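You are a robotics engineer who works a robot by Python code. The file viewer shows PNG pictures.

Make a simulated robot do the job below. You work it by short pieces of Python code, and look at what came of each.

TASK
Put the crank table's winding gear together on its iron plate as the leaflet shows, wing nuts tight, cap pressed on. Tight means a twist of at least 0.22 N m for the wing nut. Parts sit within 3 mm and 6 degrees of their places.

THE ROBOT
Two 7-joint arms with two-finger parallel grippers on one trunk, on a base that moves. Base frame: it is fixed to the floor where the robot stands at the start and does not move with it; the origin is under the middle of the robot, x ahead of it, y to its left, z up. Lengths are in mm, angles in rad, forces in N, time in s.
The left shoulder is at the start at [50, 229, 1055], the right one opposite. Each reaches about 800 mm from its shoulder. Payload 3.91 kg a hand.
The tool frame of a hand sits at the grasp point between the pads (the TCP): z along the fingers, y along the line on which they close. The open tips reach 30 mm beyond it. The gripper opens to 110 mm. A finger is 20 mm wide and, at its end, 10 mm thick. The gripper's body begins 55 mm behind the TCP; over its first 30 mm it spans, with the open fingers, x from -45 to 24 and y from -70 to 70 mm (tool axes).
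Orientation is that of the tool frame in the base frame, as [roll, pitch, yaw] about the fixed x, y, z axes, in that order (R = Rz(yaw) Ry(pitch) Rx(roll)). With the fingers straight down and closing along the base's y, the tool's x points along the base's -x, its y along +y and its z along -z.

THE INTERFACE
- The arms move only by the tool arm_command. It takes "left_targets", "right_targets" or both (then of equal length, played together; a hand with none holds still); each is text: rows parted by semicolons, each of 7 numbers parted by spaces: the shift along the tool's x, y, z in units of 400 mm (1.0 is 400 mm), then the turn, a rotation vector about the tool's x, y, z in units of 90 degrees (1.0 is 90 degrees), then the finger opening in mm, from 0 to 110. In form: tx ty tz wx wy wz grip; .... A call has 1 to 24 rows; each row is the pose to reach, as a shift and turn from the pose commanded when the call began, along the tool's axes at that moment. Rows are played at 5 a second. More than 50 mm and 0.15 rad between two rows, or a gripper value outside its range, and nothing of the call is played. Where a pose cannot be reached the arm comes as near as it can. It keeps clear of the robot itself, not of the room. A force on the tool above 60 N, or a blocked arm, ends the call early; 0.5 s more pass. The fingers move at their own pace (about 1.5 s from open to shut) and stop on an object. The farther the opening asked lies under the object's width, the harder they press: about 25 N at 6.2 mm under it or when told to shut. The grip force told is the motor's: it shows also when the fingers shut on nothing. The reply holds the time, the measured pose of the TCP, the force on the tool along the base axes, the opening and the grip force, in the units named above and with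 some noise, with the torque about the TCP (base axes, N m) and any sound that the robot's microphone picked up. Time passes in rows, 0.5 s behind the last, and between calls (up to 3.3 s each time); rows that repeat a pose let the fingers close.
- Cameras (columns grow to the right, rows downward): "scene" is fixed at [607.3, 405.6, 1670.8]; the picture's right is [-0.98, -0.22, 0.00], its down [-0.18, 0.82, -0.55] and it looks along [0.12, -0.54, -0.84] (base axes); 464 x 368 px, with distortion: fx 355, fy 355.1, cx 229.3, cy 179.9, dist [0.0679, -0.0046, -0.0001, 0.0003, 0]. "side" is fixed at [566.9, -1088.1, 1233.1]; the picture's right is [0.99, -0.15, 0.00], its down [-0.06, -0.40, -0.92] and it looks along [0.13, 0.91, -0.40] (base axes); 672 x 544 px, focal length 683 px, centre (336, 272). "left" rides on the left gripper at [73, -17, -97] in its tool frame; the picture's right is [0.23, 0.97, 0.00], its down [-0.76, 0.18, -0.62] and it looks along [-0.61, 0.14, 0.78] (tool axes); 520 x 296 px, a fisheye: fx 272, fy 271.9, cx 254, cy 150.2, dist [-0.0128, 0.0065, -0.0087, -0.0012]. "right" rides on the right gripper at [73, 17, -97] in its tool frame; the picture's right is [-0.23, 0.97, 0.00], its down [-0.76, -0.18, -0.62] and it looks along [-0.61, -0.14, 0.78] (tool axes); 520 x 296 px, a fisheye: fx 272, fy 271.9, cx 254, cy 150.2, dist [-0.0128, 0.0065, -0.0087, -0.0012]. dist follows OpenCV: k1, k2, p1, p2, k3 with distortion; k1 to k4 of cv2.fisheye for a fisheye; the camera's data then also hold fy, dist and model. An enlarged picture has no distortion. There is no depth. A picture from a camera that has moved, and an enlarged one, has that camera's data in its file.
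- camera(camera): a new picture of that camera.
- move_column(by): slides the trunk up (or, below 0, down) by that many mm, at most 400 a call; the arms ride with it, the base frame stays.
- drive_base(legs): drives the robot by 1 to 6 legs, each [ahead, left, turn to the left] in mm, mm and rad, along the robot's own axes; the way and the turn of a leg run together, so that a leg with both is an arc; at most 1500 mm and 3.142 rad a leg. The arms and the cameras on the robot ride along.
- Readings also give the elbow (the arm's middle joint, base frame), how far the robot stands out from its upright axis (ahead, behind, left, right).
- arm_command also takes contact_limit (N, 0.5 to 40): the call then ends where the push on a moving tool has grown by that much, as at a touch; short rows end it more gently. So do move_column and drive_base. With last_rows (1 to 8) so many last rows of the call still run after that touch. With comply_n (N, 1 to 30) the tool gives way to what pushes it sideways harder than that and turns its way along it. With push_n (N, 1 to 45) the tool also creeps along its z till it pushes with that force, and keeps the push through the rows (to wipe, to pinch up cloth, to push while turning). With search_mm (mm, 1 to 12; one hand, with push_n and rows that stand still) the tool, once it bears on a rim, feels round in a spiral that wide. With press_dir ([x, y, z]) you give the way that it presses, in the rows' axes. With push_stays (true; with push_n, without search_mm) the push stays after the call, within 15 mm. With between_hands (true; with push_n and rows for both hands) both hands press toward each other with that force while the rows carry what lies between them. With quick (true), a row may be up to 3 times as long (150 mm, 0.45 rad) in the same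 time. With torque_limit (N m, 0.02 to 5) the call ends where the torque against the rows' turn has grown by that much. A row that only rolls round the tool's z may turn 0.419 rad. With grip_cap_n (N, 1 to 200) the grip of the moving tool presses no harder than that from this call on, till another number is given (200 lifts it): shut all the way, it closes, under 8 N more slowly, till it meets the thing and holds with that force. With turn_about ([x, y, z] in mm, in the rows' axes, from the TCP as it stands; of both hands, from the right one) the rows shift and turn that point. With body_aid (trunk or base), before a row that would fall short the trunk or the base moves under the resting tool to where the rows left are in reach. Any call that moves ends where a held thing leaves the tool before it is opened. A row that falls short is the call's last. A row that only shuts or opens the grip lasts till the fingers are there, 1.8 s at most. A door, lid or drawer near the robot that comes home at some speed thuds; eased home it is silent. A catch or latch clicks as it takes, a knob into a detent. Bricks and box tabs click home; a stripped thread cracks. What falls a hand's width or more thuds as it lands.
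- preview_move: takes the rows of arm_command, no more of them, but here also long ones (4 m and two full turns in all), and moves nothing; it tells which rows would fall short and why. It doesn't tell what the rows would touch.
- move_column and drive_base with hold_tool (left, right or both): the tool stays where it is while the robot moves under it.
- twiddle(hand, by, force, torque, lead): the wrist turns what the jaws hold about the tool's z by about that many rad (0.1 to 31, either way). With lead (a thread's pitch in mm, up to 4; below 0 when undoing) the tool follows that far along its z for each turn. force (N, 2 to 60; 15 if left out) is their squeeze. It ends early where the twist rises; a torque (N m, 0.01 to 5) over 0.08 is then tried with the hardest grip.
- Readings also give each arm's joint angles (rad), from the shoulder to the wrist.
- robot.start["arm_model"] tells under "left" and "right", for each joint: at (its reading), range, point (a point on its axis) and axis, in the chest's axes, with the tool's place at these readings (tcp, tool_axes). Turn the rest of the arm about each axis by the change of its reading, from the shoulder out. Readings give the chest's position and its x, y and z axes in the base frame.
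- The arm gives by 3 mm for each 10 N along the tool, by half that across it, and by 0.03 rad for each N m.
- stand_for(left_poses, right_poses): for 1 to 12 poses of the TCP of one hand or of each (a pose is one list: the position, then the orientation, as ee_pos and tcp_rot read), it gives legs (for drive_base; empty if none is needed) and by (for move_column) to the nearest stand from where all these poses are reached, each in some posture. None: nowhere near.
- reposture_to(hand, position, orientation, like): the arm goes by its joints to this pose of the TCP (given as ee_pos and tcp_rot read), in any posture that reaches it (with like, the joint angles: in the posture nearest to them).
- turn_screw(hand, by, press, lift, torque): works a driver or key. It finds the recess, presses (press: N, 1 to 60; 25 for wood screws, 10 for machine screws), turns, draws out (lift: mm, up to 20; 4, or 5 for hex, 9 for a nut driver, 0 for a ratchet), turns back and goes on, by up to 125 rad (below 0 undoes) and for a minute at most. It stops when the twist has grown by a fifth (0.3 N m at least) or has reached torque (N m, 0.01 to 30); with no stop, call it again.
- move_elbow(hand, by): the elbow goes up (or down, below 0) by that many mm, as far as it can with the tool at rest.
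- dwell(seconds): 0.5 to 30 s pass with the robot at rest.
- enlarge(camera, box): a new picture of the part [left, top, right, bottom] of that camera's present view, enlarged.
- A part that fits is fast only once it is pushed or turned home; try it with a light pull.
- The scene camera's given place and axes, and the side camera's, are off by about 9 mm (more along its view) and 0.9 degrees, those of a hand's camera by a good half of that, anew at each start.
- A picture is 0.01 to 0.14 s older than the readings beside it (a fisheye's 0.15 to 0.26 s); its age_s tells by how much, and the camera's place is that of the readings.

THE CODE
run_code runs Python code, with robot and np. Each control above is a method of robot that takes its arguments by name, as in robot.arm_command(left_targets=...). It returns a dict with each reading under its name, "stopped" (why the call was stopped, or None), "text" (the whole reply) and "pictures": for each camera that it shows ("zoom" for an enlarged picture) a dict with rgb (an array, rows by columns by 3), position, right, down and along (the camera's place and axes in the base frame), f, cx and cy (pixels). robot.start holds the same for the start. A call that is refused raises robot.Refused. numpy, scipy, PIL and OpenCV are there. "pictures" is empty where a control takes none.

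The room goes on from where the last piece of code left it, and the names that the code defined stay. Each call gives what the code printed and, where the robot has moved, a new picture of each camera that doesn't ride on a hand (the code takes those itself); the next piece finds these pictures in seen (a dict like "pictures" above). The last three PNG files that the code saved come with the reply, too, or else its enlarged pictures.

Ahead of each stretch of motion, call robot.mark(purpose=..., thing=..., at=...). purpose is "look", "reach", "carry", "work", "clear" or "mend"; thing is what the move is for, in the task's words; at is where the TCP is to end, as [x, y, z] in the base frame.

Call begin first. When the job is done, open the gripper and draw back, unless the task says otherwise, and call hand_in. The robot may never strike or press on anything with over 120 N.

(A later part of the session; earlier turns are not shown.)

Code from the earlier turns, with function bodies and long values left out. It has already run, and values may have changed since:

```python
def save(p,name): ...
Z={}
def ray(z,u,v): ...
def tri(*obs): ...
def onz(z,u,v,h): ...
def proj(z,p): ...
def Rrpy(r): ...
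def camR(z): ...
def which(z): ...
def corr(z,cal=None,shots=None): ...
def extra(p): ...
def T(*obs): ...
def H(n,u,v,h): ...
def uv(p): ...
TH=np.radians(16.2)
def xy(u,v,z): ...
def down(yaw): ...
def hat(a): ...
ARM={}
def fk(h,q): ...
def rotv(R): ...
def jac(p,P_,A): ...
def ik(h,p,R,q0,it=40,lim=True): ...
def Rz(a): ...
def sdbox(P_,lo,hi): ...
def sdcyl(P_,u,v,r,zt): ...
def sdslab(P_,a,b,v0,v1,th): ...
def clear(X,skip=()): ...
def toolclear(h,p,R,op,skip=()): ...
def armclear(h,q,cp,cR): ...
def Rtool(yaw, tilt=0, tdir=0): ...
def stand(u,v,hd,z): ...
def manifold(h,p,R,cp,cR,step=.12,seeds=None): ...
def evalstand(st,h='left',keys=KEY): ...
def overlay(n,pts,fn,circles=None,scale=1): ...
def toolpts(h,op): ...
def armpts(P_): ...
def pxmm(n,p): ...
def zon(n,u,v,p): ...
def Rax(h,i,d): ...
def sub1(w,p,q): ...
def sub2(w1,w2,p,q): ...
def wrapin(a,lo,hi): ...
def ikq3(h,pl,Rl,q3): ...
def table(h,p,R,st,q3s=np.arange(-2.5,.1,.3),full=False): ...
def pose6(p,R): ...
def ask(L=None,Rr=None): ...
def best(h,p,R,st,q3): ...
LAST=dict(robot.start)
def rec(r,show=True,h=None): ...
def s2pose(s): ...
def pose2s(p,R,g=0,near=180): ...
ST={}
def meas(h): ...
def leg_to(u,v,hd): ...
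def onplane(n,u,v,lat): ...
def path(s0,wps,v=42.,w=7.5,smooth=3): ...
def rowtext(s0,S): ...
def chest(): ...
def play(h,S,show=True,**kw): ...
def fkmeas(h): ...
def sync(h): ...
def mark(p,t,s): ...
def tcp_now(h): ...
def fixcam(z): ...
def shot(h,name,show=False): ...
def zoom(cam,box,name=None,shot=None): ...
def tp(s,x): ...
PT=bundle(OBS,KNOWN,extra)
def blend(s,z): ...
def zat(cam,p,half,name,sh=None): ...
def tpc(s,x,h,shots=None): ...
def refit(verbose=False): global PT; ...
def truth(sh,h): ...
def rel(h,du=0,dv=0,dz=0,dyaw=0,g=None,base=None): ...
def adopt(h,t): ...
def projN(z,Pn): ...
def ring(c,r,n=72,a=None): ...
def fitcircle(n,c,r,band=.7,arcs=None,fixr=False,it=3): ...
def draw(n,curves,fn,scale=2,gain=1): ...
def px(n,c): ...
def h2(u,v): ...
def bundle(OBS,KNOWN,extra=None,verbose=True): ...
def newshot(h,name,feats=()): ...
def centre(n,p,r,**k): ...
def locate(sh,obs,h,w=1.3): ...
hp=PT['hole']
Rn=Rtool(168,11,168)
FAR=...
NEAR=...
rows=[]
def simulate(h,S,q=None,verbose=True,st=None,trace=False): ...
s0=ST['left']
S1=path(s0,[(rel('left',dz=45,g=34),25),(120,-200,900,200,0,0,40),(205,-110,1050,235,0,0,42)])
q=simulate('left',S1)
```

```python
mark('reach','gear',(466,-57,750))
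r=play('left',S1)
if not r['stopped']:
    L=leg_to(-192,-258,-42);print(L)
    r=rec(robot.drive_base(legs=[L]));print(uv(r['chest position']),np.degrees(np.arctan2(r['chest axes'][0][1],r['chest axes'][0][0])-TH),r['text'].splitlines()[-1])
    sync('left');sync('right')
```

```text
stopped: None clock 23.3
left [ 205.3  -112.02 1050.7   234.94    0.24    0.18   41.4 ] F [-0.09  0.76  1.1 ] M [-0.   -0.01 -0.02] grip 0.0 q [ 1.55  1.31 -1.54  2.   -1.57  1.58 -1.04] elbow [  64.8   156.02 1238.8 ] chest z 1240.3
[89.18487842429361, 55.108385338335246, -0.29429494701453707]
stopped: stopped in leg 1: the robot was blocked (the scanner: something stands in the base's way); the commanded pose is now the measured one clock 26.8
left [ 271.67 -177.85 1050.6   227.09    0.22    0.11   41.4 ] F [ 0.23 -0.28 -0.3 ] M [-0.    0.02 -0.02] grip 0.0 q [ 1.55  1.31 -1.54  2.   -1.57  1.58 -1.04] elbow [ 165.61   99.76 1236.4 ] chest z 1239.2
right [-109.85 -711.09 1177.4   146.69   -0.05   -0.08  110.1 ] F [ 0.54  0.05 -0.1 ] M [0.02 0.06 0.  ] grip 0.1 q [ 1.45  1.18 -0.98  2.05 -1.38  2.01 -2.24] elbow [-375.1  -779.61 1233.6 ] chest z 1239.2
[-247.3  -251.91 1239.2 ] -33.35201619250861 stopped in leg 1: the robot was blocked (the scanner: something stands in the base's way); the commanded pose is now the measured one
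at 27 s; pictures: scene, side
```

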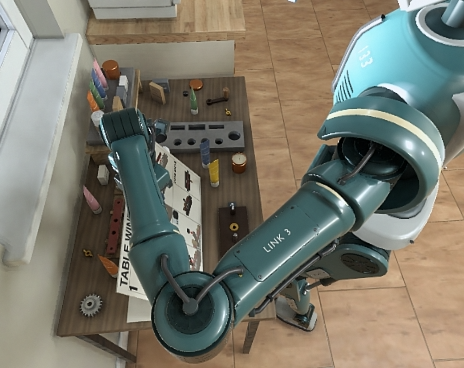

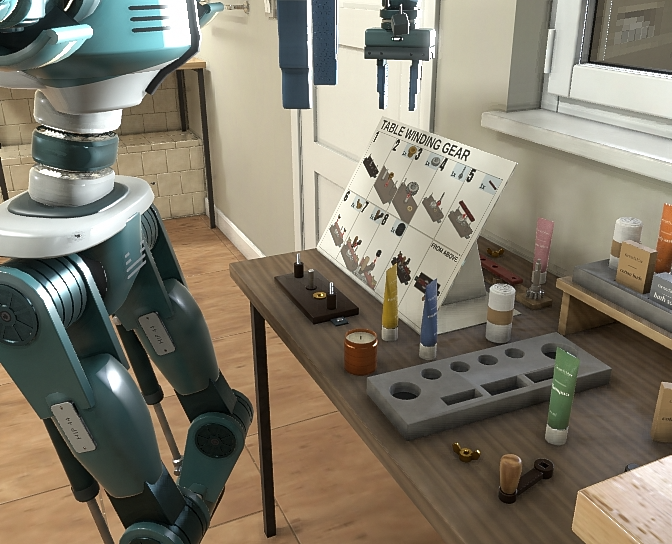

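```python
print(r['text'])
def ask(L=None,Rr=None):
    kw={}
    if L: kw['left_poses']=[pose6(*a) for a in L]
    if Rr: kw['right_poses']=[pose6(*a) for a in Rr]
    r=robot.stand_for(**kw);t=r['text'];legs=r.get('legs')
    if not isinstance(legs,list): return t
    x=np.array(LAST['robot x, y, heading'][:2]);h=LAST['robot x, y, heading'][2]
    for a,l,tn in legs: x=x+Rz(h)[:2,:2]@[a,l];h+=tn
    return uv([x[0],x[1],0])[:2],round(np.degrees(h-TH)),r.get('by')
S=set()
for u in(440,480,520,560,600):
    for v in(-100,-250,-400,-550):
        for z in(760,1080):
            a=ask([(xy(u,v,z),Rtool(200))])
            if not isinstance(a,str): S.add((a[1],int(a[0][0]),int(a[0][1]),a[2]))
for s in sorted(S): print(s)
print(ask(list(FAR.values())),ask(list(FAR.values())+[NEAR['gear h']]))
Z['side1']=dict(seen['side']);Z['scene1']=dict(seen['scene'])
zoom('side',[60,260,330,544],'legs2');zoom('scene',[215,220,400,368],'legs3')
```

```text
clock: 26.8
left_ee_pos: [845.2, 93.7, 1050.6]
left_tcp_rot: [3.14, -0.004, -2.037]
left_force: [0.3, -0.2, -0.3]
left_moment: [-0.01, 0.02, -0.02]
left_opening: 41.4
left_grasp_force: 0.0
left_joint angles: [1.548, 1.307, -1.545, 2.004, -1.573, 1.576, -1.04]
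left_elbow: [665.9, 330.7, 1236.4]
right_ee_pos: [627.6, -524.8, 1177.4]
right_tcp_rot: [3.14, 0.0, 2.843]
right_force: [0.5, 0.2, -0.1]
right_moment: [0.0, 0.06, 0.0]
right_opening: 110.1
right_grasp_force: 0.1
right_joint angles: [1.447, 1.175, -0.983, 2.049, -1.384, 2.011, -2.239]
right_elbow: [392.0, -664.6, 1233.6]
trunk travel left (down, up): [-460.0, 43.0]
robot x, y, heading: [368.1, -121.1, -0.299]
stands out: [452.0, 295.0, 586.0, 578.0]
chest position: [367.5, -122.2, 1239.2]
chest axes: [[0.9555, -0.2949, 0.0], [0.2949, 0.9555, 0.0], [0.0, 0.0, 1.0]]
stops so far: 1
stopped in leg 1: the robot was blocked (the scanner: something stands in the base's way); the commanded pose is now the measured one
(-123, 124, 312, 0.0)
(-123, 228, 334, -200.0)
(-123, 228, 334, 0.0)
(-93, -246, -251, 0.0)
(-93, -224, -354, 0.0)
(-93, -203, -458, -300.0)
(-93, -183, -292, -400.0)
(-93, 124, 312, -100.0)
(-93, 124, 312, 0.0)
(-63, -287, -313, 0.0)
(-63, -267, -147, 0.0)
(-63, -266, -417, 0.0)
(-63, -246, -251, -300.0)
(-63, -224, -354, -300.0)
(-63, -203, -458, -400.0)
(-63, 124, 312, 0.0)
(-48, -246, -251, -300.0)
(-48, -224, -354, -300.0)
(-48, -203, -458, -400.0)
(-33, -246, -251, 0.0)
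(array([-246.42, -251.02]), -63, -300.0) (array([-203.51, -458.77]), -48, -400.0)
at 27 s; pictures: scene, side, 205_zoom.png, 206_zoom.png
```

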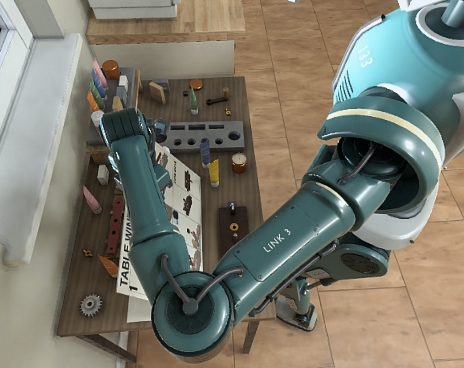

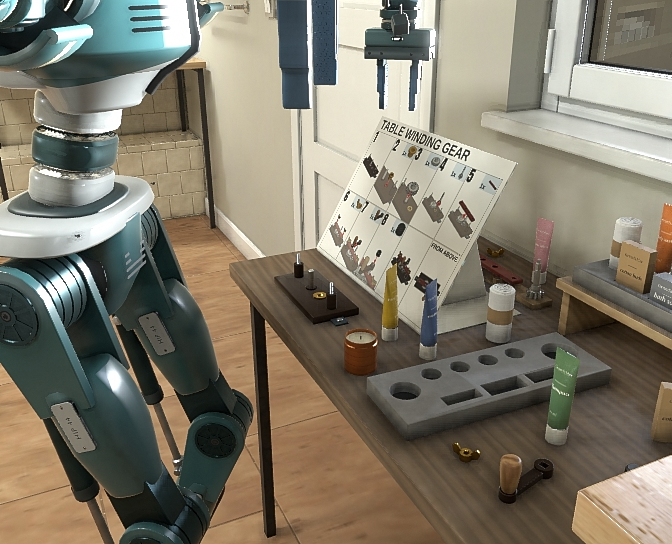

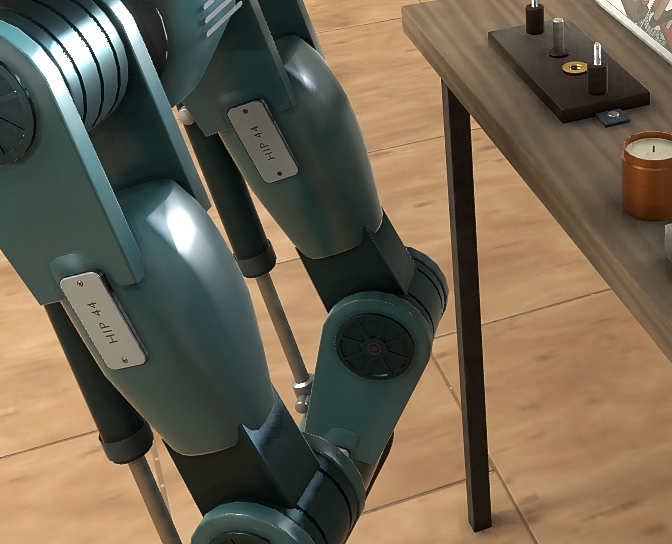

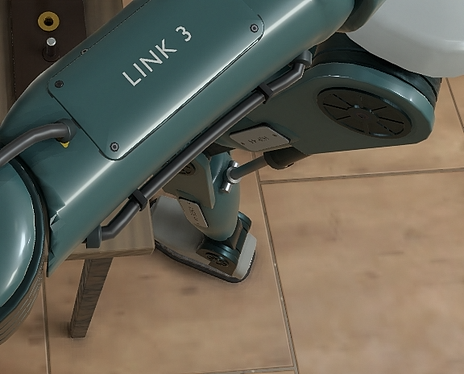

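```python
for vc in(100,0,-100,-200,-300,-400,-500):
    o=[]
    for u in(300,350,390,420,450,480):
        a=ask([(xy(u,vc+229,1050),Rtool(200))],[(xy(u,vc-229,1050),Rtool(160))])
        o.append('None' if isinstance(a,str) else '(%d,%d,%d,%d|%d)'%(a[0][0],a[0][1],a[1],a[2],np.hypot(a[0][0]-35,a[0][1]+24)))
    print(vc,*o)
```

```text
100 (-42,332,-33,0|364) (-42,332,-18,0|364) (61,354,-33,0|379) (165,375,-33,0|420) (124,312,-33,-100|348) (124,312,-33,0|348)
0 (124,312,-33,0|348) (124,312,-33,0|348) (124,312,-33,0|348) (228,334,-33,0|407) (228,334,-33,0|407) (228,334,-33,0|407)
-100 (124,312,-33,0|348) (228,334,-33,0|407) (228,334,-18,0|407) (228,334,-18,0|407) (228,334,-18,0|407) (228,334,-3,0|407)
-200 (-246,-251,-3,0|361) (-246,-251,-3,0|361) None None None None
-300 (-224,-354,-3,0|420) (-224,-354,-3,0|420) None None None None
-400 (-224,-354,-3,0|420) (-203,-458,-3,0|495) (-203,-458,-3,0|495) None None None
-500 (-203,-458,-3,0|495) (-203,-458,-3,0|495) (-203,-458,-3,0|495) None None None
at 27 s; pictures: scene, side
```

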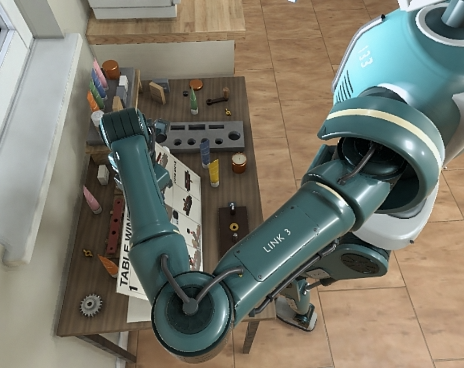

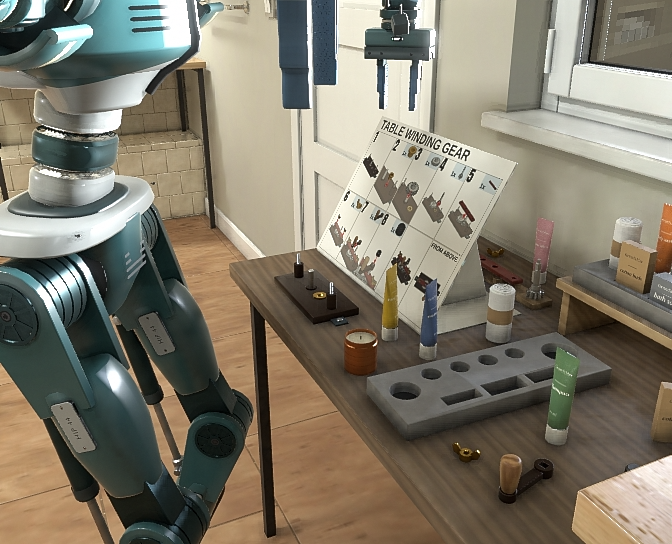

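```python
q=np.array(LAST['left_joint angles'])
for st in[(-186,-330,-38,1262),(-186,-330,-38,1245),(-195,-320,-45,1270)]:
    cp,cR=stand(*st);p,R,_,_=fk('left',q);s1=pose2s(cR@p+cp,cR@R,42,220);print(st,s1,np.hypot(st[0]-35,st[1]+24))
    S2=path(s1,[(428,-75,1045,258,0,0,42),(436,-60,850,260,0,0,42),((466,-57,800,260,0,0,42),25),((466,-57,750,260,0,0,42),15)])
    q2=simulate('left',S2,q,st=st)
    S3=path(S2[-1],[((466,-57,790,260,0,0,22),15),(436,-62,850,260,0,0,22),(428,-90,1045,255,0,0,22),(290,-260,1045,220,0,0,22),(160,-260,880,200,0,0,22),(90,-207,820,200,0,0,22),(90,-207,767,200,0,0,22)])
    q3=simulate('left',S3,q2,st=st)
    S4=path(S3[-1],[(90,-207,820,200,0,0,30),(160,-270,890,200,0,0,30),(280,-370,1030,205,0,0,30),(430,-403,1030,205,0,0,30),(425,-403,790,205,0,0,30)])
    q4=simulate('left',S4,q3,st=st)
    print({k:best('left',*FAR[k],st,-2.0) for k in('bridge','nut')})
```

```text
(-186, -330, -38, 1262) [ 336.31 -299.63 1071.94  222.48    0.08    0.05   42.  ] 377.4612562899668
rows 19 arm (14, 'sill', 15) tool (18, 'orange', 18) unreached [] 
  q end [ 0.89  1.07 -1.89  0.73 -0.99  0.74 -1.63] 
  min [ 0.89  1.07 -1.95  0.73 -1.58  0.74 -1.63] max [ 1.55  1.69 -1.55  2.   -0.99  1.57 -1.04]
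rows 25 arm (14, 'sill', 0) tool (19, 'sill', 4) unreached [] 
  q end [ 0.82  1.1  -2.18  2.17 -2.83  0.94 -0.48] 
  min [ 0.82  1.09 -2.18  0.75 -2.83  0.74 -1.62] max [ 1.61  1.68 -1.69  2.39 -1.    1.49 -0.48]
rows 21 arm (32, 'leaf', 20) tool (13, 'leaf', 17) unreached [] 
  q end [ 1.14  0.62 -1.81  0.95 -1.59  0.98 -1.66] 
  min [ 0.84  0.62 -2.18  0.95 -2.82  0.96 -1.66] max [ 1.61  1.25 -1.74  2.4  -1.55  1.42 -0.49]
{'bridge': (20.526637787667873, array([ 1.12,  0.88, -2.  ,  1.08, -1.46,  0.76, -0.68])), 'nut': (21.440640069402832, array([ 1.04,  0.92, -2.  ,  0.89, -1.35,  0.53, -2.7 ]))}
(-186, -330, -38, 1245) [ 336.31 -299.63 1054.94  222.48    0.08    0.05   42.  ] 377.4612562899668
rows 19 arm (14, 'sill', 15) tool (18, 'orange', 18) unreached [] 
  q end [ 0.95  1.13 -1.92  0.82 -1.04  0.75 -1.57] 
  min [ 0.95  1.13 -1.95  0.82 -1.58  0.75 -1.57] max [ 1.55  1.69 -1.55  2.   -1.04  1.57 -1.04]
rows 25 arm (14, 'sill', 0) tool (19, 'sill', 4) unreached [] 
  q end [ 0.84  1.14 -2.18  2.23 -2.81  0.97 -0.5 ] 
  min [ 0.84  1.14 -2.18  0.84 -2.81  0.75 -1.56] max [ 1.62  1.68 -1.65  2.43 -1.06  1.55 -0.5 ]
rows 21 arm (31, 'leaf', 20) tool (13, 'leaf', 17) unreached [] 
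  q end [ 1.17  0.65 -1.79  1.02 -1.61  1.01 -1.63] 
  min [ 0.86  0.65 -2.18  1.02 -2.8   0.99 -1.63] max [ 1.62  1.29 -1.71  2.45 -1.55  1.47 -0.51]
{'bridge': (19.98387135224837, array([ 1.16,  0.92, -2.  ,  1.15, -1.5 ,  0.79, -0.65])), 'nut': (21.446881469609536, array([ 1.08,  0.97, -2.  ,  0.97, -1.42,  0.56, -2.64]))}
(-195, -320, -45, 1270) [ 327.12 -353.51 1079.94  215.48    0.09    0.04   42.  ] 374.8546384933765
rows 20 arm (14, 'sill', 16) tool (18, 'orange', 19) unreached [] 
  q end [ 0.86  1.14 -2.08  0.72 -0.65  0.66 -1.77] 
  min [ 0.86  1.14 -2.18  0.72 -1.59  0.65 -1.77] max [ 1.55  1.85 -1.55  2.01 -0.65  1.57 -1.04]
rows 25 arm (14, 'sill', 0) tool (19, 'sill', 4) unreached [22, 23, 24] 
  q end [ 0.63  1.17 -2.03  2.15 -2.84  0.92 -0.41] 
  min [ 0.63  1.15 -2.31  0.74 -2.84  0.65 -1.75] max [ 1.69  1.85 -1.77  2.41 -0.67  1.5  -0.37]
rows 21 arm (31, 'leaf', 20) tool (13, 'leaf', 17) unreached [0, 1] 
  q end [ 0.99  0.77 -1.57  1.01 -1.72  1.02 -1.64] 
  min [ 0.58  0.77 -1.96  1.01 -2.84  0.94 -1.64] max [ 1.37  1.39 -1.46  2.4  -1.67  1.5  -0.45]
{'bridge': (24.548520648351513, array([ 1.07,  1.  , -2.  ,  1.11, -1.42,  0.69, -0.68])), 'nut': (21.434664329830014, array([ 0.97,  1.03, -2.  ,  0.9 , -1.26,  0.47, -2.73]))}
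at 27 s; pictures: none, as the robot has not moved
```

```python
mark('reach','gear',(466,-57,750))
r=rec(robot.move_column(by=20),False)
L=leg_to(-186,-330,-38);print(L)
r=rec(robot.drive_base(legs=[L]));print(uv(r['chest position']),np.degrees(np.arctan2(r['chest axes'][0][1],r['chest axes'][0][0])-TH),r['text'].splitlines()[-1])
sync('left');sync('right')
```

```text
[95.1607953672789, -28.948605701552324, -0.08148177693476388]
stopped: stopped in leg 1: the robot was blocked (the scanner: something stands in the base's way); the commanded pose is now the measured one clock 30.1
left [ 274.75 -186.25 1069.3   227.03    0.14    0.1    41.4 ] F [-0.11  0.34 -0.2 ] M [-0.01  0.   -0.02] grip 0.0 q [ 1.55  1.31 -1.54  2.   -1.57  1.58 -1.04] elbow [ 172.8    99.44 1257.4 ] chest z 1258.8
right [-108.9  -717.51 1195.6   146.41   -0.02   -0.03  110.1 ] F [-0.23  0.28  1.1 ] M [ 0.    0.   -0.03] grip 0.1 q [ 1.45  1.18 -0.98  2.05 -1.38  2.01 -2.24] elbow [-372.45 -782.67 1254.9 ] chest z 1258.8
[-242.99 -255.35 1258.8 ] -33.614862308854384 stopped in leg 1: the robot was blocked (the scanner: something stands in the base's way); the commanded pose is now the measured one
at 30 s; pictures: scene, side
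```

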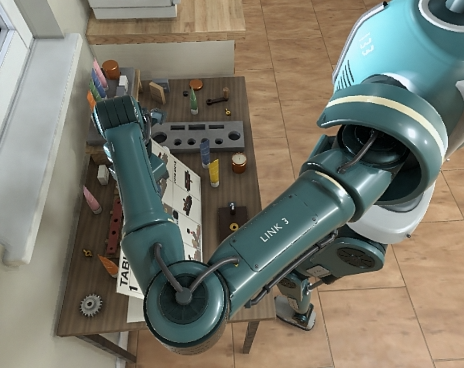

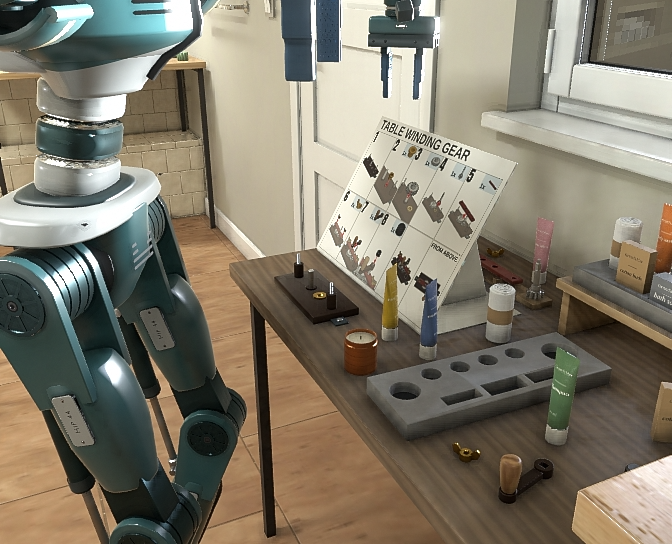

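```python
def ulim(hd,z):
    K=np.interp(z,[1055,1239,1259,1283],[224,155,145,130]);a=np.radians(hd)
    return -(max(K*np.cos(a)-197*np.sin(a),-230*np.cos(a)-197*np.sin(a))+22)
def options(h,p,R,st,q3s=np.arange(-2.5,.6,.15)):
    cp,cR=stand(*st);rg=ARM[h]['rng'];o=[]
    for q3 in q3s:
        for q in ikq3(h,cR.T@(p-cp),cR.T@R,q3):
            if q[5]>0: o.append((armclear(h,q,cp,cR)[0],np.minimum(q-rg[:,0],rg[:,1]-q).min(),q))
    return o
FAR['nut']=(xy(496,-196.5,713)-30*Rn[:,2],Rn)
rows=[]
for hd in(-50,-60,-70,-80,-90):
    for z in(1230,1260):
        u=ulim(hd,max(z,1259))
        for v in range(-380,1,40):
            st=(u,v,hd,z);f=[];ok=True
            for k in FAR:
                o=[x for x in options('left',*FAR[k],st) if x[1]>.2]
                if not o: ok=False;break
                b=max(o,key=lambda x:min(x[0],25)+10*min(x[1],.5));f.append(b)
            if not ok: continue
            n=[]
            for k in NEAR:
                o=options('left',*NEAR[k],st,np.arange(-2.4,.6,.3));n.append(max([x[1] for x in o]) if o else -1)
            rows.append((min(f[1][0],f[2][0],f[3][0]+4)+60*min(min(n[:3]),.2)+10*min(min(x[2][3] for x in f),.8),np.round(st),[int(x[0]) for x in f],np.array([x[2][3] for x in f]),np.array([x[2][2] for x in f]),np.array(n)))
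rows.sort(key=lambda r:-r[0])
for r in rows[:25]: print(*r[1:])
```

```text
[-219.  -60.  -90. 1260.] [14, 36, 32, 21] [0.96 0.77 1.07 0.96] [-1.   -2.05 -2.05 -0.1 ] [0.21 0.23 0.17 0.36 0.04]
[-241. -100.  -80. 1260.] [14, 31, 26, 21] [0.84 0.63 0.97 0.84] [-0.4  -2.05 -2.05 -0.7 ] [0.24 0.25 0.19 0.38 0.09]
[-219.  -20.  -90. 1260.] [14, 29, 30, 21] [0.98 0.49 0.97 0.9 ] [-0.85 -2.05 -2.05 -0.25] [0.28 0.31 0.24 0.45 0.16]
[-241. -140.  -80. 1260.] [14, 36, 29, 21] [0.79 0.84 1.04 0.88] [-0.55 -2.05 -2.05 -0.55] [0.16 0.19 0.14 0.3  0.03]
[-219.  -20.  -90. 1230.] [14, 32, 31, 21] [1.1  0.69 1.09 1.03] [-1.   -2.05 -2.05 -0.1 ] [0.18 0.23 0.15 0.37 0.09]
[-219. -100.  -90. 1260.] [14, 40, 33, 21] [0.92 0.95 1.14 0.99] [-1.15 -2.05 -2.05 -0.4 ] [ 0.11  0.17  0.12  0.28 -1.  ]
[-241.  -60.  -80. 1230.] [14, 24, 24, 21] [1.   0.51 0.99 0.92] [-0.55 -2.05 -2.05 -1.  ] [0.2  0.25 0.18 0.39 0.11]
[-241. -100.  -80. 1230.] [14, 32, 27, 21] [0.98 0.78 1.09 0.98] [-0.7  -2.05 -2.05 -0.55] [0.14 0.16 0.1  0.29 0.08]
[-219.  -60.  -90. 1230.] [14, 37, 33, 21] [1.09 0.9  1.18 1.09] [-1.15 -2.05 -2.05 -0.55] [0.12 0.14 0.08 0.27 0.05]
[-256. -180.  -70. 1260.] [14, 30, 21, 17] [0.63 0.69 0.93 0.73] [-0.4  -2.05 -2.05 -1.3 ] [0.22 0.22 0.16 0.32 0.1 ]
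[-241. -180.  -80. 1260.] [14, 39, 30, 21] [0.71 0.98 1.09 0.89] [-0.7  -2.05 -2.05 -0.4 ] [ 0.07  0.15  0.08  0.24 -1.  ]
[-241. -140.  -80. 1230.] [14, 36, 29, 21] [0.94 0.96 1.16 1.01] [-0.85 -2.05 -2.05 -0.25] [ 0.1   0.1   0.04  0.21 -1.  ]
[-256. -140.  -70. 1260.] [14, 22, 19, 19] [0.69 0.4  0.85 0.69] [-0.4  -2.2  -2.05 -1.75] [0.26 0.28 0.22 0.4  0.18]
[-219. -100.  -90. 1230.] [14, 41, 34, 21] [1.05 1.06 1.25 1.12] [-1.3  -2.05 -2.05 -0.4 ] [ 0.08  0.08  0.02  0.19 -1.  ]
[-241. -180.  -80. 1230.] [14, 38, 30, 21] [0.87 1.09 1.21 1.02] [-1.   -2.05 -2.05 -0.1 ] [ 0.04  0.06  0.01  0.14 -1.  ]
[-257. -180.  -70. 1230.] [14, 31, 21, 21] [0.8  0.84 1.06 0.89] [-0.1  -2.05 -2.05 -1.6 ] [ 0.13  0.13  0.07  0.23 -1.  ]
[-257. -140.  -70. 1230.] [14, 26, 19, 21] [0.85 0.63 0.98 0.86] [-0.25 -2.05 -2.05 -1.75] [0.17 0.19 0.13 0.31 0.1 ]
[-219. -260.  -90. 1230.] [14, 41, 35, 21] [0.57 1.39 1.32 1.03] [-1.75 -2.05 -2.05 -1.3 ] [ 0.13  0.04  0.03 -1.    0.22]
[-257. -220.  -70. 1230.] [14, 34, 22, 20] [0.72 0.98 1.11 0.91] [-0.1  -2.05 -2.05 -1.15] [ 0.1   0.08  0.04  0.17 -1.  ]
[-265. -180.  -60. 1230.] [14, 17, 13, 13] [0.7  0.4  0.86 0.71] [-1.15 -2.2  -2.2  -2.05] [0.2  0.22 0.16 0.34 0.13]
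[-265. -220.  -60. 1230.] [14, 25, 15, 9] [0.64 0.69 0.95 0.75] [-1.3  -2.05 -2.2  -1.6 ] [0.15 0.16 0.1  0.26 0.12]
[-219. -180.  -90. 1230.] [14, 41, 35, 21] [0.89 1.27 1.32 1.11] [-1.45 -2.05 -2.05 -1.15] [-1.   -1.   -1.    0.07  0.09]
[-219. -140.  -90. 1230.] [14, 41, 35, 21] [0.98 1.18 1.29 1.13] [-1.3  -2.05 -2.05 -2.05] [ 0.01  0.03 -1.    0.12 -1.  ]
[-219. -140.  -90. 1260.] [14, 41, 34, 21] [0.85 1.08 1.19 1.  ] [-1.3  -2.05 -2.05 -2.05] [ 0.03  0.09 -1.    0.22 -1.  ]
[-219. -220.  -90. 1230.] [14, 41, 35, 21] [0.76 1.34 1.33 1.08] [-1.45 -2.05 -2.05 -1.15] [ 0.08 -1.   -1.    0.03  0.15]
at 30 s; pictures: none, as the robot has not moved
```

```python
def trips(st,q,s1,v=True):
    S2=path(s1,[(428,-75,1045,258,0,0,42),(436,-60,850,260,0,0,42),((466,-57,800,260,0,0,42),25),((466,-57,750,260,0,0,42),15)])
    print(' gear',end=' ');q=simulate('left',S2,q,st=st)
    S3=path(S2[-1],[((466,-57,790,260,0,0,22),15),(436,-62,850,260,0,0,22),(428,-90,1045,255,0,0,22),(290,-260,1045,220,0,0,22),(160,-260,880,200,0,0,22),(90,-207,820,200,0,0,22),(90,-207,767,200,0,0,22)])
    print(' ->pin',end=' ');q=simulate('left',S3,q,st=st)
    S4=path(S3[-1],[(90,-207,820,200,0,0,30),(160,-270,890,200,0,0,30),(280,-370,1030,205,0,0,30),(432,-403,1030,205,0,0,30),(425,-403,790,205,0,0,30)])
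    print(' pinion',end=' ');q=simulate('left',S4,q,st=st)
    S5=path(S4[-1],[(432,-403,1075,205,0,0,30),(280,-370,1075,205,0,0,30),(160,-290,910,190,0,0,30),(90,-246,830,180,0,0,30),(90,-246,790,180,0,0,30)])
    print(' ->bush',end=' ');q=simulate('left',S5,q,st=st)
    S6=path(S5[-1],[(90,-246,840,180,0,0,30),(160,-290,900,200,0,0,30),(290,-280,1030,250,0,0,36),(428,-266,1030,270,0,0,36),(428,-266,756,270,0,0,36)])
    print(' bridge',end=' ');q=simulate('left',S6,q,st=st)
def holdsim(sts,q,s):
    p,R=s2pose(s)
    for a,b in zip(sts[:-1],sts[1:]):
        for t in np.linspace(0,1,20):
            cp,cR=stand(*(np.array(a)*(1-t)+np.array(b)*t));q,ok=ik('left',cR.T@(p-cp),cR.T@R,q)
    return q
q=np.array(LAST['left_joint angles']);now=(-243,-255,-33.6,1259)
for st in[(-256,-190,-70,1259),(-249,-150,-75,1259),(-241,-110,-80,1259),(-219,-60,-90,1259)]:
    qq=holdsim([now,(-275,-200,-52,1259),st],q,ST['left']);print(st,qq);trips(st,qq,ST['left'])
```

```text
(-256, -190, -70, 1259) [ 1.55  2.23 -1.56  2.25 -1.56  1.56 -1.08]
 gear rows 17 arm (-16, 'leaf', 16) tool (18, 'orange', 16) unreached [10, 11] 
  q end [ 2.9   2.28 -2.55  0.62 -2.2   1.17 -1.65] 
  min [ 1.55  1.97 -2.55  0.62 -2.2   0.95 -1.65] max [ 2.9   2.28 -1.56  2.21 -1.47  1.55 -1.09]
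 ->pin rows 25 arm (-14, 'leaf', 0) tool (19, 'sill', 4) unreached [18, 23, 24] 
  q end [ 0.97  1.24 -2.36  2.15 -2.84  0.78  0.03] 
  min [ 0.97  1.24 -2.55  0.65 -2.84  0.78 -1.63] max [ 2.88  2.33 -1.85  2.34 -1.84  1.92  0.04]
 pinion rows 21 arm (31, 'leaf', 20) tool (14, 'leaf', 17) unreached [] 
  q end [ 1.09  0.97 -1.91  0.75 -1.16  0.88 -1.81] 
  min [ 0.99  0.97 -2.38  0.75 -2.84  0.8  -1.81] max [ 1.71  1.68 -1.84  2.35 -1.16  1.44  0.  ]
 ->bush rows 22 arm (38, 'leaf', 0) tool (13, 'leaf', 2) unreached [] 
  q end [ 1.16  1.21 -2.43  2.19 -2.69  0.83 -0.38] 
  min [ 1.12  1.   -2.43  0.8  -2.69  0.83 -1.78] max [ 1.86  1.68 -1.85  2.35 -1.19  1.58 -0.38]
 bridge rows 23 arm (24, 'leaf', 22) tool (19, 'pink', 22) unreached [] 
  q end [ 1.13  1.17 -2.32  0.96 -0.79  0.58 -0.92] 
  min [ 1.13  1.17 -2.45  0.96 -2.67  0.58 -0.92] max [ 1.85  1.89 -1.9   2.36 -0.79  1.53 -0.41]
(-249, -150, -75, 1259) [ 1.55  2.25 -1.56  2.27 -1.56  1.56 -1.  ]
 gear rows 17 arm (-13, 'leaf', 16) tool (18, 'orange', 16) unreached [11] 
  q end [ 2.72  2.29 -2.55  0.74 -2.07  1.14 -1.52] 
  min [ 1.55  2.06 -2.55  0.74 -2.07  0.97 -1.52] max [ 2.72  2.3  -1.56  2.24 -1.54  1.55 -1.01]
 ->pin rows 25 arm (-11, 'leaf', 0) tool (19, 'sill', 4) unreached [24] 
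  q end [ 1.07  1.18 -2.46  2.14 -2.84  0.78  0.19] 
  min [ 1.07  1.18 -2.55  0.77 -2.84  0.78 -1.51] max [ 2.7   2.34 -1.78  2.33 -1.77  1.82  0.19]
 pinion rows 21 arm (33, 'leaf', 20) tool (14, 'leaf', 17) unreached [] 
  q end [ 1.14  0.99 -2.09  0.73 -0.99  0.84 -1.81] 
  min [ 1.1   0.99 -2.54  0.73 -2.83  0.8  -1.81] max [ 1.91  1.7  -2.04  2.34 -0.99  1.45  0.16]
 ->bush rows 22 arm (40, 'leaf', 0) tool (13, 'leaf', 2) unreached [] 
  q end [ 1.25  1.15 -2.52  2.18 -2.67  0.81 -0.24] 
  min [ 1.19  1.01 -2.55  0.78 -2.67  0.81 -1.78] max [ 2.09  1.71 -2.07  2.34 -1.02  1.59 -0.24]
 bridge rows 23 arm (27, 'leaf', 22) tool (19, 'pink', 22) unreached [] 
  q end [ 1.17  1.19 -2.42  0.98 -0.7   0.54 -0.91] 
  min [ 1.17  1.18 -2.55  0.98 -2.65  0.54 -0.91] max [ 1.99  1.93 -1.99  2.34 -0.7   1.59 -0.27]
(-241, -110, -80, 1259) [ 1.55  2.28 -1.56  2.28 -1.56  1.56 -0.92]
 gear rows 17 arm (-8, 'leaf', 16) tool (18, 'orange', 16) unreached [12] 
  q end [ 2.57  2.31 -2.55  0.84 -1.98  1.1  -1.4 ] 
  min [ 1.55  2.13 -2.55  0.84 -1.98  0.98 -1.4 ] max [ 2.57  2.35 -1.56  2.26 -1.56  1.55 -0.93]
 ->pin rows 25 arm (-5, 'leaf', 0) tool (19, 'sill', 4) unreached [] 
  q end [ 1.12  1.14 -2.5   2.14 -2.82  0.78  0.29] 
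  min [ 1.12  1.14 -2.55  0.86 -2.82  0.78 -1.39] max [ 2.55  2.36 -1.72  2.32 -1.72  1.73  0.29]
 pinion rows 21 arm (33, 'leaf', 20) tool (14, 'leaf', 17) unreached [] 
  q end [ 1.14  1.   -2.12  0.7  -0.91  0.83 -1.81] 
  min [ 1.14  1.   -2.55  0.7  -2.8   0.79 -1.81] max [ 1.95  1.71 -2.07  2.33 -0.91  1.46  0.26]
 ->bush rows 22 arm (40, 'leaf', 0) tool (13, 'leaf', 2) unreached [] 
  q end [ 1.28  1.13 -2.51  2.17 -2.63  0.8  -0.17] 
  min [ 1.18  1.03 -2.55  0.75 -2.63  0.8  -1.78] max [ 2.14  1.73 -2.11  2.31 -0.94  1.61 -0.17]
 bridge rows 23 arm (29, 'leaf', 22) tool (19, 'pink', 22) unreached [] 
  q end [ 1.16  1.22 -2.43  0.99 -0.66  0.53 -0.88] 
  min [ 1.16  1.16 -2.55  0.99 -2.61  0.53 -0.88] max [ 2.01  1.96 -1.98  2.32 -0.66  1.61 -0.2 ]
(-219, -60, -90, 1259) [ 1.55  2.43 -1.56  2.34 -1.56  1.55 -0.84]
 gear rows 17 arm (9, 'leaf', 16) tool (18, 'orange', 16) unreached [] 
  q end [ 2.28  2.36 -2.53  0.96 -1.78  0.98 -1.27] 
  min [ 1.55  2.36 -2.53  0.96 -1.78  0.98 -1.27] max [ 2.28  2.53 -1.57  2.31 -1.56  1.55 -0.86]
 ->pin rows 25 arm (12, 'leaf', 0) tool (19, 'sill', 4) unreached [] 
  q end [ 1.08  1.16 -2.46  2.14 -2.83  0.79  0.45] 
  min [ 1.08  1.16 -2.52  0.98 -2.83  0.79 -1.26] max [ 2.26  2.47 -1.64  2.33 -1.58  1.48  0.45]
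 pinion rows 21 arm (37, 'leaf', 20) tool (14, 'leaf', 17) unreached [] 
  q end [ 1.12  1.14 -2.19  0.78 -0.82  0.77 -1.76] 
  min [ 1.11  1.14 -2.55  0.78 -2.82  0.77 -1.76] max [ 1.86  1.83 -1.94  2.34 -0.82  1.5   0.43]
 ->bush rows 22 arm (43, 'leaf', 0) tool (13, 'leaf', 2) unreached [] 
  q end [ 1.27  1.16 -2.52  2.17 -2.64  0.79 -0.02] 
  min [ 1.17  1.16 -2.55  0.83 -2.64  0.77 -1.73] max [ 2.07  1.86 -1.98  2.32 -0.86  1.68 -0.02]
 bridge rows 23 arm (32, 'leaf', 22) tool (19, 'pink', 22) unreached [] 
  q end [ 1.13  1.33 -2.48  1.07 -0.54  0.45 -0.88] 
  min [ 1.13  1.19 -2.55  1.07 -2.62  0.45 -0.88] max [ 2.    2.1  -1.85  2.33 -0.54  1.61 -0.05]
at 30 s; pictures: none, as the robot has not moved
```

```python
UP={'gear':[(466,-57,750,260,0,0,42),(466,-57,790,260,0,0,42),(436,-62,850,260,0,0,42),(428,-90,1035,255,0,0,42),(290,-230,1035,220,0,0,22),(160,-250,880,200,0,0,22),(90,-207,820,200,0,0,22),(90,-207,767,200,0,0,22)],
'nut':[np.r_[pose2s(*FAR['nut'],30,168)],np.r_[pose2s(*FAR['nut'],30,168)]+[0,0,25,0,0,0,0],(455,-215,860,175,-8,0,30),(445,-230,1035,180,-5,0,30),(290,-260,1035,180,-5,0,30),(160,-280,890,180,-10,0,22),(85,-293,810,180,-11,0,22)],
'bridge':[(428,-266,756,270,0,0,36),(428,-266,1030,270,0,0,36),(290,-280,1030,250,0,0,36),(160,-290,900,200,0,0,30),(90,-226,835,90,0,0,30),(90,-226,780,90,0,0,30)],
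'pinion':[(425,-403,790,205,0,0,30),(432,-403,1075,205,0,0,30),(280,-370,1075,205,0,0,30),(160,-290,910,190,0,0,30),(90,-246,830,180,0,0,30),(90,-246,790,180,0,0,30)]}
def track(h,S,q,st):
    cp,cR=stand(*st);Q=[];c=[];bad=0
    for s in S:
        p,R=s2pose(s);q,ok=ik(h,cR.T@(p-cp),cR.T@R,q);Q.append(q);bad+=not ok;c.append(armclear(h,q,cp,cR)[0])
    Q=np.array(Q);rg=ARM[h]['rng'];m=np.minimum(Q-rg[:,0],rg[:,1]-Q).min(0);return Q,min(c),bad,m
for st in[(-254,-205,-64,1245),(-252,-170,-70,1245)]:
  print(st)
  for k in UP:
    S=path(UP[k][0],UP[k][1:])
    for c,m,q in options('left',*s2pose(UP[k][0]),st,np.arange(-2.4,.6,.3)):
        if c<8: continue
        Q,cm,bad,mm=track('left',S,q,st);print(' ',k,q,int(c),'| path',int(cm),bad,'lim',mm.argmin()+1,round(mm.min(),2),'maxstep',np.abs(np.diff(Q,axis=0)).max().round(2),'end',Q[-1])
```

```text
(-254, -205, -64, 1245)
  gear [ 0.87  1.26 -2.4   0.7  -0.1   0.67 -1.89] 14 | path 13 0 lim 3 0.02 maxstep 0.63 end [ 0.99  1.25 -2.31  2.19 -2.76  0.84 -0.14]
  gear [ 0.72  1.29 -2.1   0.7  -0.33  0.68 -1.8 ] 14 | path 13 0 lim 5 0.13 maxstep 0.37 end [ 0.73  1.3  -2.    2.19 -2.73  0.87 -0.26]
  gear [ 0.55  1.31 -1.8   0.7  -0.52  0.7  -1.73] 14 | path 13 0 lim 4 0.15 maxstep 0.22 end [ 0.38  1.32 -1.61  2.19 -2.71  0.91 -0.37]
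  gear [ 0.37  1.31 -1.5   0.7  -0.69  0.73 -1.67] 14 | path 13 0 lim 4 0.15 maxstep 0.21 end [-0.05  1.3  -1.14  2.19 -2.69  0.96 -0.5 ]
  gear [ 0.19  1.3  -1.2   0.7  -0.86  0.76 -1.62] 14 | path 13 4 lim 1 0.02 maxstep 0.42 end [-1.13  2.13  0.12  2.32 -2.84  0.74  0.34]
  gear [ 0.03  1.28 -0.9   0.7  -1.03  0.8  -1.57] 14 | path 13 8 lim 1 0.02 maxstep 0.51 end [-1.13  2.36  0.    2.34  0.01 -0.76 -2.47]
  gear [-0.11  1.23 -0.6   0.7  -1.23  0.86 -1.54] 14 | path 13 12 lim 1 0.02 maxstep 0.42 end [-1.13  2.36  0.    2.34  0.01 -0.76 -2.47]
  gear [-0.2   1.16 -0.3   0.7  -1.45  0.94 -1.51] 8 | path 13 4 lim 1 0.02 maxstep 0.67 end [-1.13  2.13  0.12  2.32 -2.84  0.74  0.34]
  nut [ 1.08  1.13 -2.4   0.8  -0.56  0.43 -2.99] 21 | path 19 0 lim 3 0.02 maxstep 0.39 end [ 1.34  0.91 -2.46  2.26 -2.58  1.13 -0.25]
  nut [ 0.94  1.17 -2.1   0.8  -0.85  0.48 -2.86] 21 | path 19 0 lim 4 0.12 maxstep 0.25 end [ 1.29  0.95 -2.39  2.26 -2.58  1.16 -0.3 ]
  nut [ 0.79  1.2  -1.8   0.8  -1.07  0.53 -2.78] 20 | path 19 0 lim 4 0.12 maxstep 0.19 end [ 0.97  1.07 -2.01  2.26 -2.61  1.27 -0.49]
  nut [ 0.62  1.2  -1.5   0.8  -1.26  0.59 -2.74] 16 | path 19 0 lim 4 0.12 maxstep 0.18 end [ 0.67  1.11 -1.68  2.26 -2.64  1.35 -0.62]
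  nut [ 0.46  1.19 -1.2   0.8  -1.43  0.65 -2.71] 12 | path 19 0 lim 4 0.12 maxstep 0.18 end [ 0.39  1.11 -1.36  2.26 -2.67  1.41 -0.74]
  bridge [ 1.26  1.1  -2.4   0.99 -0.87  0.61 -0.87] 23 | path 29 0 lim 3 0.02 maxstep 0.2 end [ 1.24  1.16 -2.52  2.22 -2.71  0.83 -1.98]
  bridge [ 1.11  1.15 -2.1   0.99 -1.1   0.69 -0.79] 20 | path 27 0 lim 3 0.06 maxstep 0.16 end [ 1.21  1.18 -2.49  2.22 -2.71  0.84 -2.  ]
  bridge [ 0.93  1.18 -1.8   0.99 -1.27  0.76 -0.74] 17 | path 23 0 lim 4 0.12 maxstep 0.16 end [ 0.93  1.27 -2.15  2.22 -2.67  0.9  -2.16]
  bridge [ 0.75  1.18 -1.5   0.99 -1.42  0.83 -0.72] 14 | path 20 0 lim 4 0.12 maxstep 0.16 end [ 0.66  1.3  -1.84  2.22 -2.65  0.94 -2.26]
  bridge [ 0.57  1.17 -1.2   0.99 -1.55  0.9  -0.71] 10 | path 16 0 lim 4 0.12 maxstep 0.16 end [ 0.4   1.31 -1.55  2.22 -2.64  0.97 -2.33]
  pinion [ 1.33  0.81 -2.4   0.76 -0.82  0.81 -1.88] 32 | path 39 0 lim 3 0.02 maxstep 0.2 end [ 1.3   1.13 -2.52  2.23 -2.63  0.85 -0.43]
  pinion [ 1.23  0.87 -2.1   0.76 -1.09  0.88 -1.81] 30 | path 37 0 lim 3 0.02 maxstep 0.2 end [ 1.3   1.13 -2.52  2.23 -2.63  0.85 -0.43]
  pinion [ 1.11  0.9  -1.8   0.76 -1.32  0.96 -1.77] 28 | path 35 0 lim 4 0.14 maxstep 0.2 end [ 1.09  1.22 -2.26  2.23 -2.6   0.91 -0.57]
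  pinion [ 0.98  0.9  -1.5   0.76 -1.53  1.04 -1.76] 23 | path 31 0 lim 4 0.14 maxstep 0.2 end [ 0.82  1.27 -1.95  2.23 -2.58  0.96 -0.68]
  pinion [ 0.86  0.89 -1.2   0.76 -1.73  1.12 -1.76] 18 | path 26 0 lim 4 0.14 maxstep 0.2 end [ 0.54  1.29 -1.64  2.23 -2.57  1.01 -0.76]
  pinion [ 0.75  0.84 -0.9   0.76 -1.93  1.2  -1.79] 12 | path 20 0 lim 4 0.14 maxstep 0.2 end [ 0.22  1.28 -1.28  2.23 -2.57  1.06 -0.85]
(-252, -170, -70, 1245)
  gear [ 0.81  1.32 -2.4   0.78  0.    0.62 -1.91] 14 | path 13 0 lim 3 0.04 maxstep 0.65 end [ 0.78  1.29 -2.06  2.19 -2.74  0.86 -0.13]
  gear [ 0.64  1.35 -2.1   0.78 -0.2   0.62 -1.82] 14 | path 13 0 lim 4 0.15 maxstep 0.37 end [ 0.47  1.32 -1.72  2.19 -2.72  0.9  -0.24]
  gear [ 0.44  1.37 -1.8   0.78 -0.37  0.64 -1.75] 14 | path 13 0 lim 4 0.15 maxstep 0.21 end [ 0.05  1.31 -1.25  2.19 -2.69  0.95 -0.36]
  gear [ 0.24  1.37 -1.5   0.78 -0.52  0.66 -1.69] 14 | path 13 4 lim 1 0.02 maxstep 0.5 end [-1.13  2.12  0.12  2.32 -2.84  0.74  0.44]
  gear [ 0.04  1.36 -1.2   0.78 -0.66  0.68 -1.63] 14 | path 13 8 lim 1 0.02 maxstep 0.42 end [-1.13  2.35  0.    2.34  0.01 -0.76 -2.37]
  gear [-0.15  1.34 -0.9   0.78 -0.82  0.71 -1.57] 14 | path 13 11 lim 1 0.02 maxstep 0.36 end [-1.13  2.35  0.    2.34  0.01 -0.76 -2.37]
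  gear [-0.31  1.3  -0.6   0.78 -1.01  0.76 -1.52] 14 | path 13 13 lim 1 0.02 maxstep 0.54 end [-1.13  2.35  0.    2.34  0.01 -0.76 -2.37]
  gear [-0.43  1.23 -0.3   0.78 -1.23  0.83 -1.47] 14 | path 13 0 lim 1 0.02 maxstep 0.71 end [-0.68  1.01 -0.35  2.19 -2.67  1.13 -0.79]
  gear [-0.47  1.12 -0.    0.78 -1.51  0.94 -1.44] 9 | path 13 0 lim 1 0.02 maxstep 0.38 end [-0.68  1.01 -0.35  2.19 -2.67  1.13 -0.79]
  nut [ 1.05  1.2  -2.4   0.85 -0.52  0.39 -2.97] 21 | path 19 0 lim 3 0.02 maxstep 0.43 end [ 1.36  0.93 -2.47  2.25 -2.54  1.11 -0.19]
  nut [ 0.9   1.24 -2.1   0.85 -0.8   0.44 -2.83] 21 | path 19 0 lim 4 0.13 maxstep 0.28 end [ 1.24  1.01 -2.31  2.25 -2.55  1.18 -0.29]
  nut [ 0.72  1.26 -1.8   0.85 -1.01  0.49 -2.75] 21 | path 19 0 lim 4 0.13 maxstep 0.19 end [ 0.9   1.11 -1.91  2.25 -2.58  1.28 -0.46]
  nut [ 0.54  1.26 -1.5   0.85 -1.19  0.54 -2.69] 21 | path 19 0 lim 4 0.13 maxstep 0.17 end [ 0.59  1.13 -1.56  2.25 -2.61  1.36 -0.59]
  nut [ 0.36  1.25 -1.2   0.85 -1.34  0.59 -2.66] 19 | path 19 0 lim 4 0.13 maxstep 0.18 end [ 0.27  1.11 -1.21  2.25 -2.65  1.43 -0.71]
  nut [ 0.19  1.22 -0.9   0.85 -1.5   0.66 -2.64] 14 | path 19 0 lim 5 0.12 maxstep 0.25 end [-0.13  0.96 -0.73  2.25 -2.74  1.54 -0.95]
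  bridge [ 1.24  1.17 -2.4   1.01 -0.85  0.59 -0.84] 25 | path 30 0 lim 3 0.02 maxstep 0.23 end [ 1.24  1.17 -2.52  2.21 -2.71  0.82 -1.88]
  bridge [ 1.07  1.22 -2.1   1.01 -1.06  0.66 -0.76] 23 | path 29 0 lim 4 0.12 maxstep 0.16 end [ 1.15  1.21 -2.41  2.21 -2.69  0.85 -1.95]
  bridge [ 0.89  1.24 -1.8   1.01 -1.22  0.72 -0.71] 20 | path 27 0 lim 4 0.12 maxstep 0.16 end [ 0.86  1.29 -2.07  2.21 -2.66  0.9  -2.09]
  bridge [ 0.69  1.25 -1.5   1.01 -1.35  0.78 -0.69] 18 | path 24 0 lim 4 0.12 maxstep 0.16 end [ 0.59  1.31 -1.77  2.21 -2.64  0.94 -2.18]
  bridge [ 0.5   1.23 -1.2   1.01 -1.48  0.85 -0.67] 14 | path 20 0 lim 4 0.12 maxstep 0.16 end [ 0.32  1.32 -1.47  2.21 -2.63  0.97 -2.25]
  bridge [ 0.32  1.2  -0.9   1.01 -1.61  0.92 -0.67] 10 | path 16 0 lim 4 0.12 maxstep 0.16 end [ 0.04  1.3  -1.16  2.21 -2.62  1.01 -2.33]
  pinion [ 1.32  0.88 -2.4   0.76 -0.79  0.8  -1.86] 32 | path 40 0 lim 3 0.02 maxstep 0.19 end [ 1.31  1.15 -2.52  2.22 -2.62  0.84 -0.35]
  pinion [ 1.21  0.94 -2.1   0.76 -1.06  0.87 -1.79] 31 | path 38 0 lim 3 0.02 maxstep 0.19 end [ 1.31  1.15 -2.52  2.22 -2.62  0.84 -0.35]
  pinion [ 1.09  0.97 -1.8   0.76 -1.28  0.94 -1.75] 30 | path 36 0 lim 4 0.15 maxstep 0.19 end [ 1.1   1.23 -2.26  2.22 -2.59  0.9  -0.48]
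  pinion [ 0.95  0.97 -1.5   0.76 -1.48  1.02 -1.73] 25 | path 34 0 lim 4 0.15 maxstep 0.19 end [ 0.83  1.28 -1.95  2.22 -2.57  0.95 -0.59]
  pinion [ 0.83  0.96 -1.2   0.76 -1.67  1.1  -1.73] 21 | path 29 0 lim 4 0.15 maxstep 0.19 end [ 0.55  1.3  -1.65  2.22 -2.56  0.99 -0.67]
  pinion [ 0.71  0.92 -0.9   0.76 -1.87  1.18 -1.75] 15 | path 23 0 lim 4 0.15 maxstep 0.19 end [ 0.26  1.29 -1.33  2.22 -2.56  1.04 -0.75]
at 30 s; pictures: none, as the robot has not moved
```

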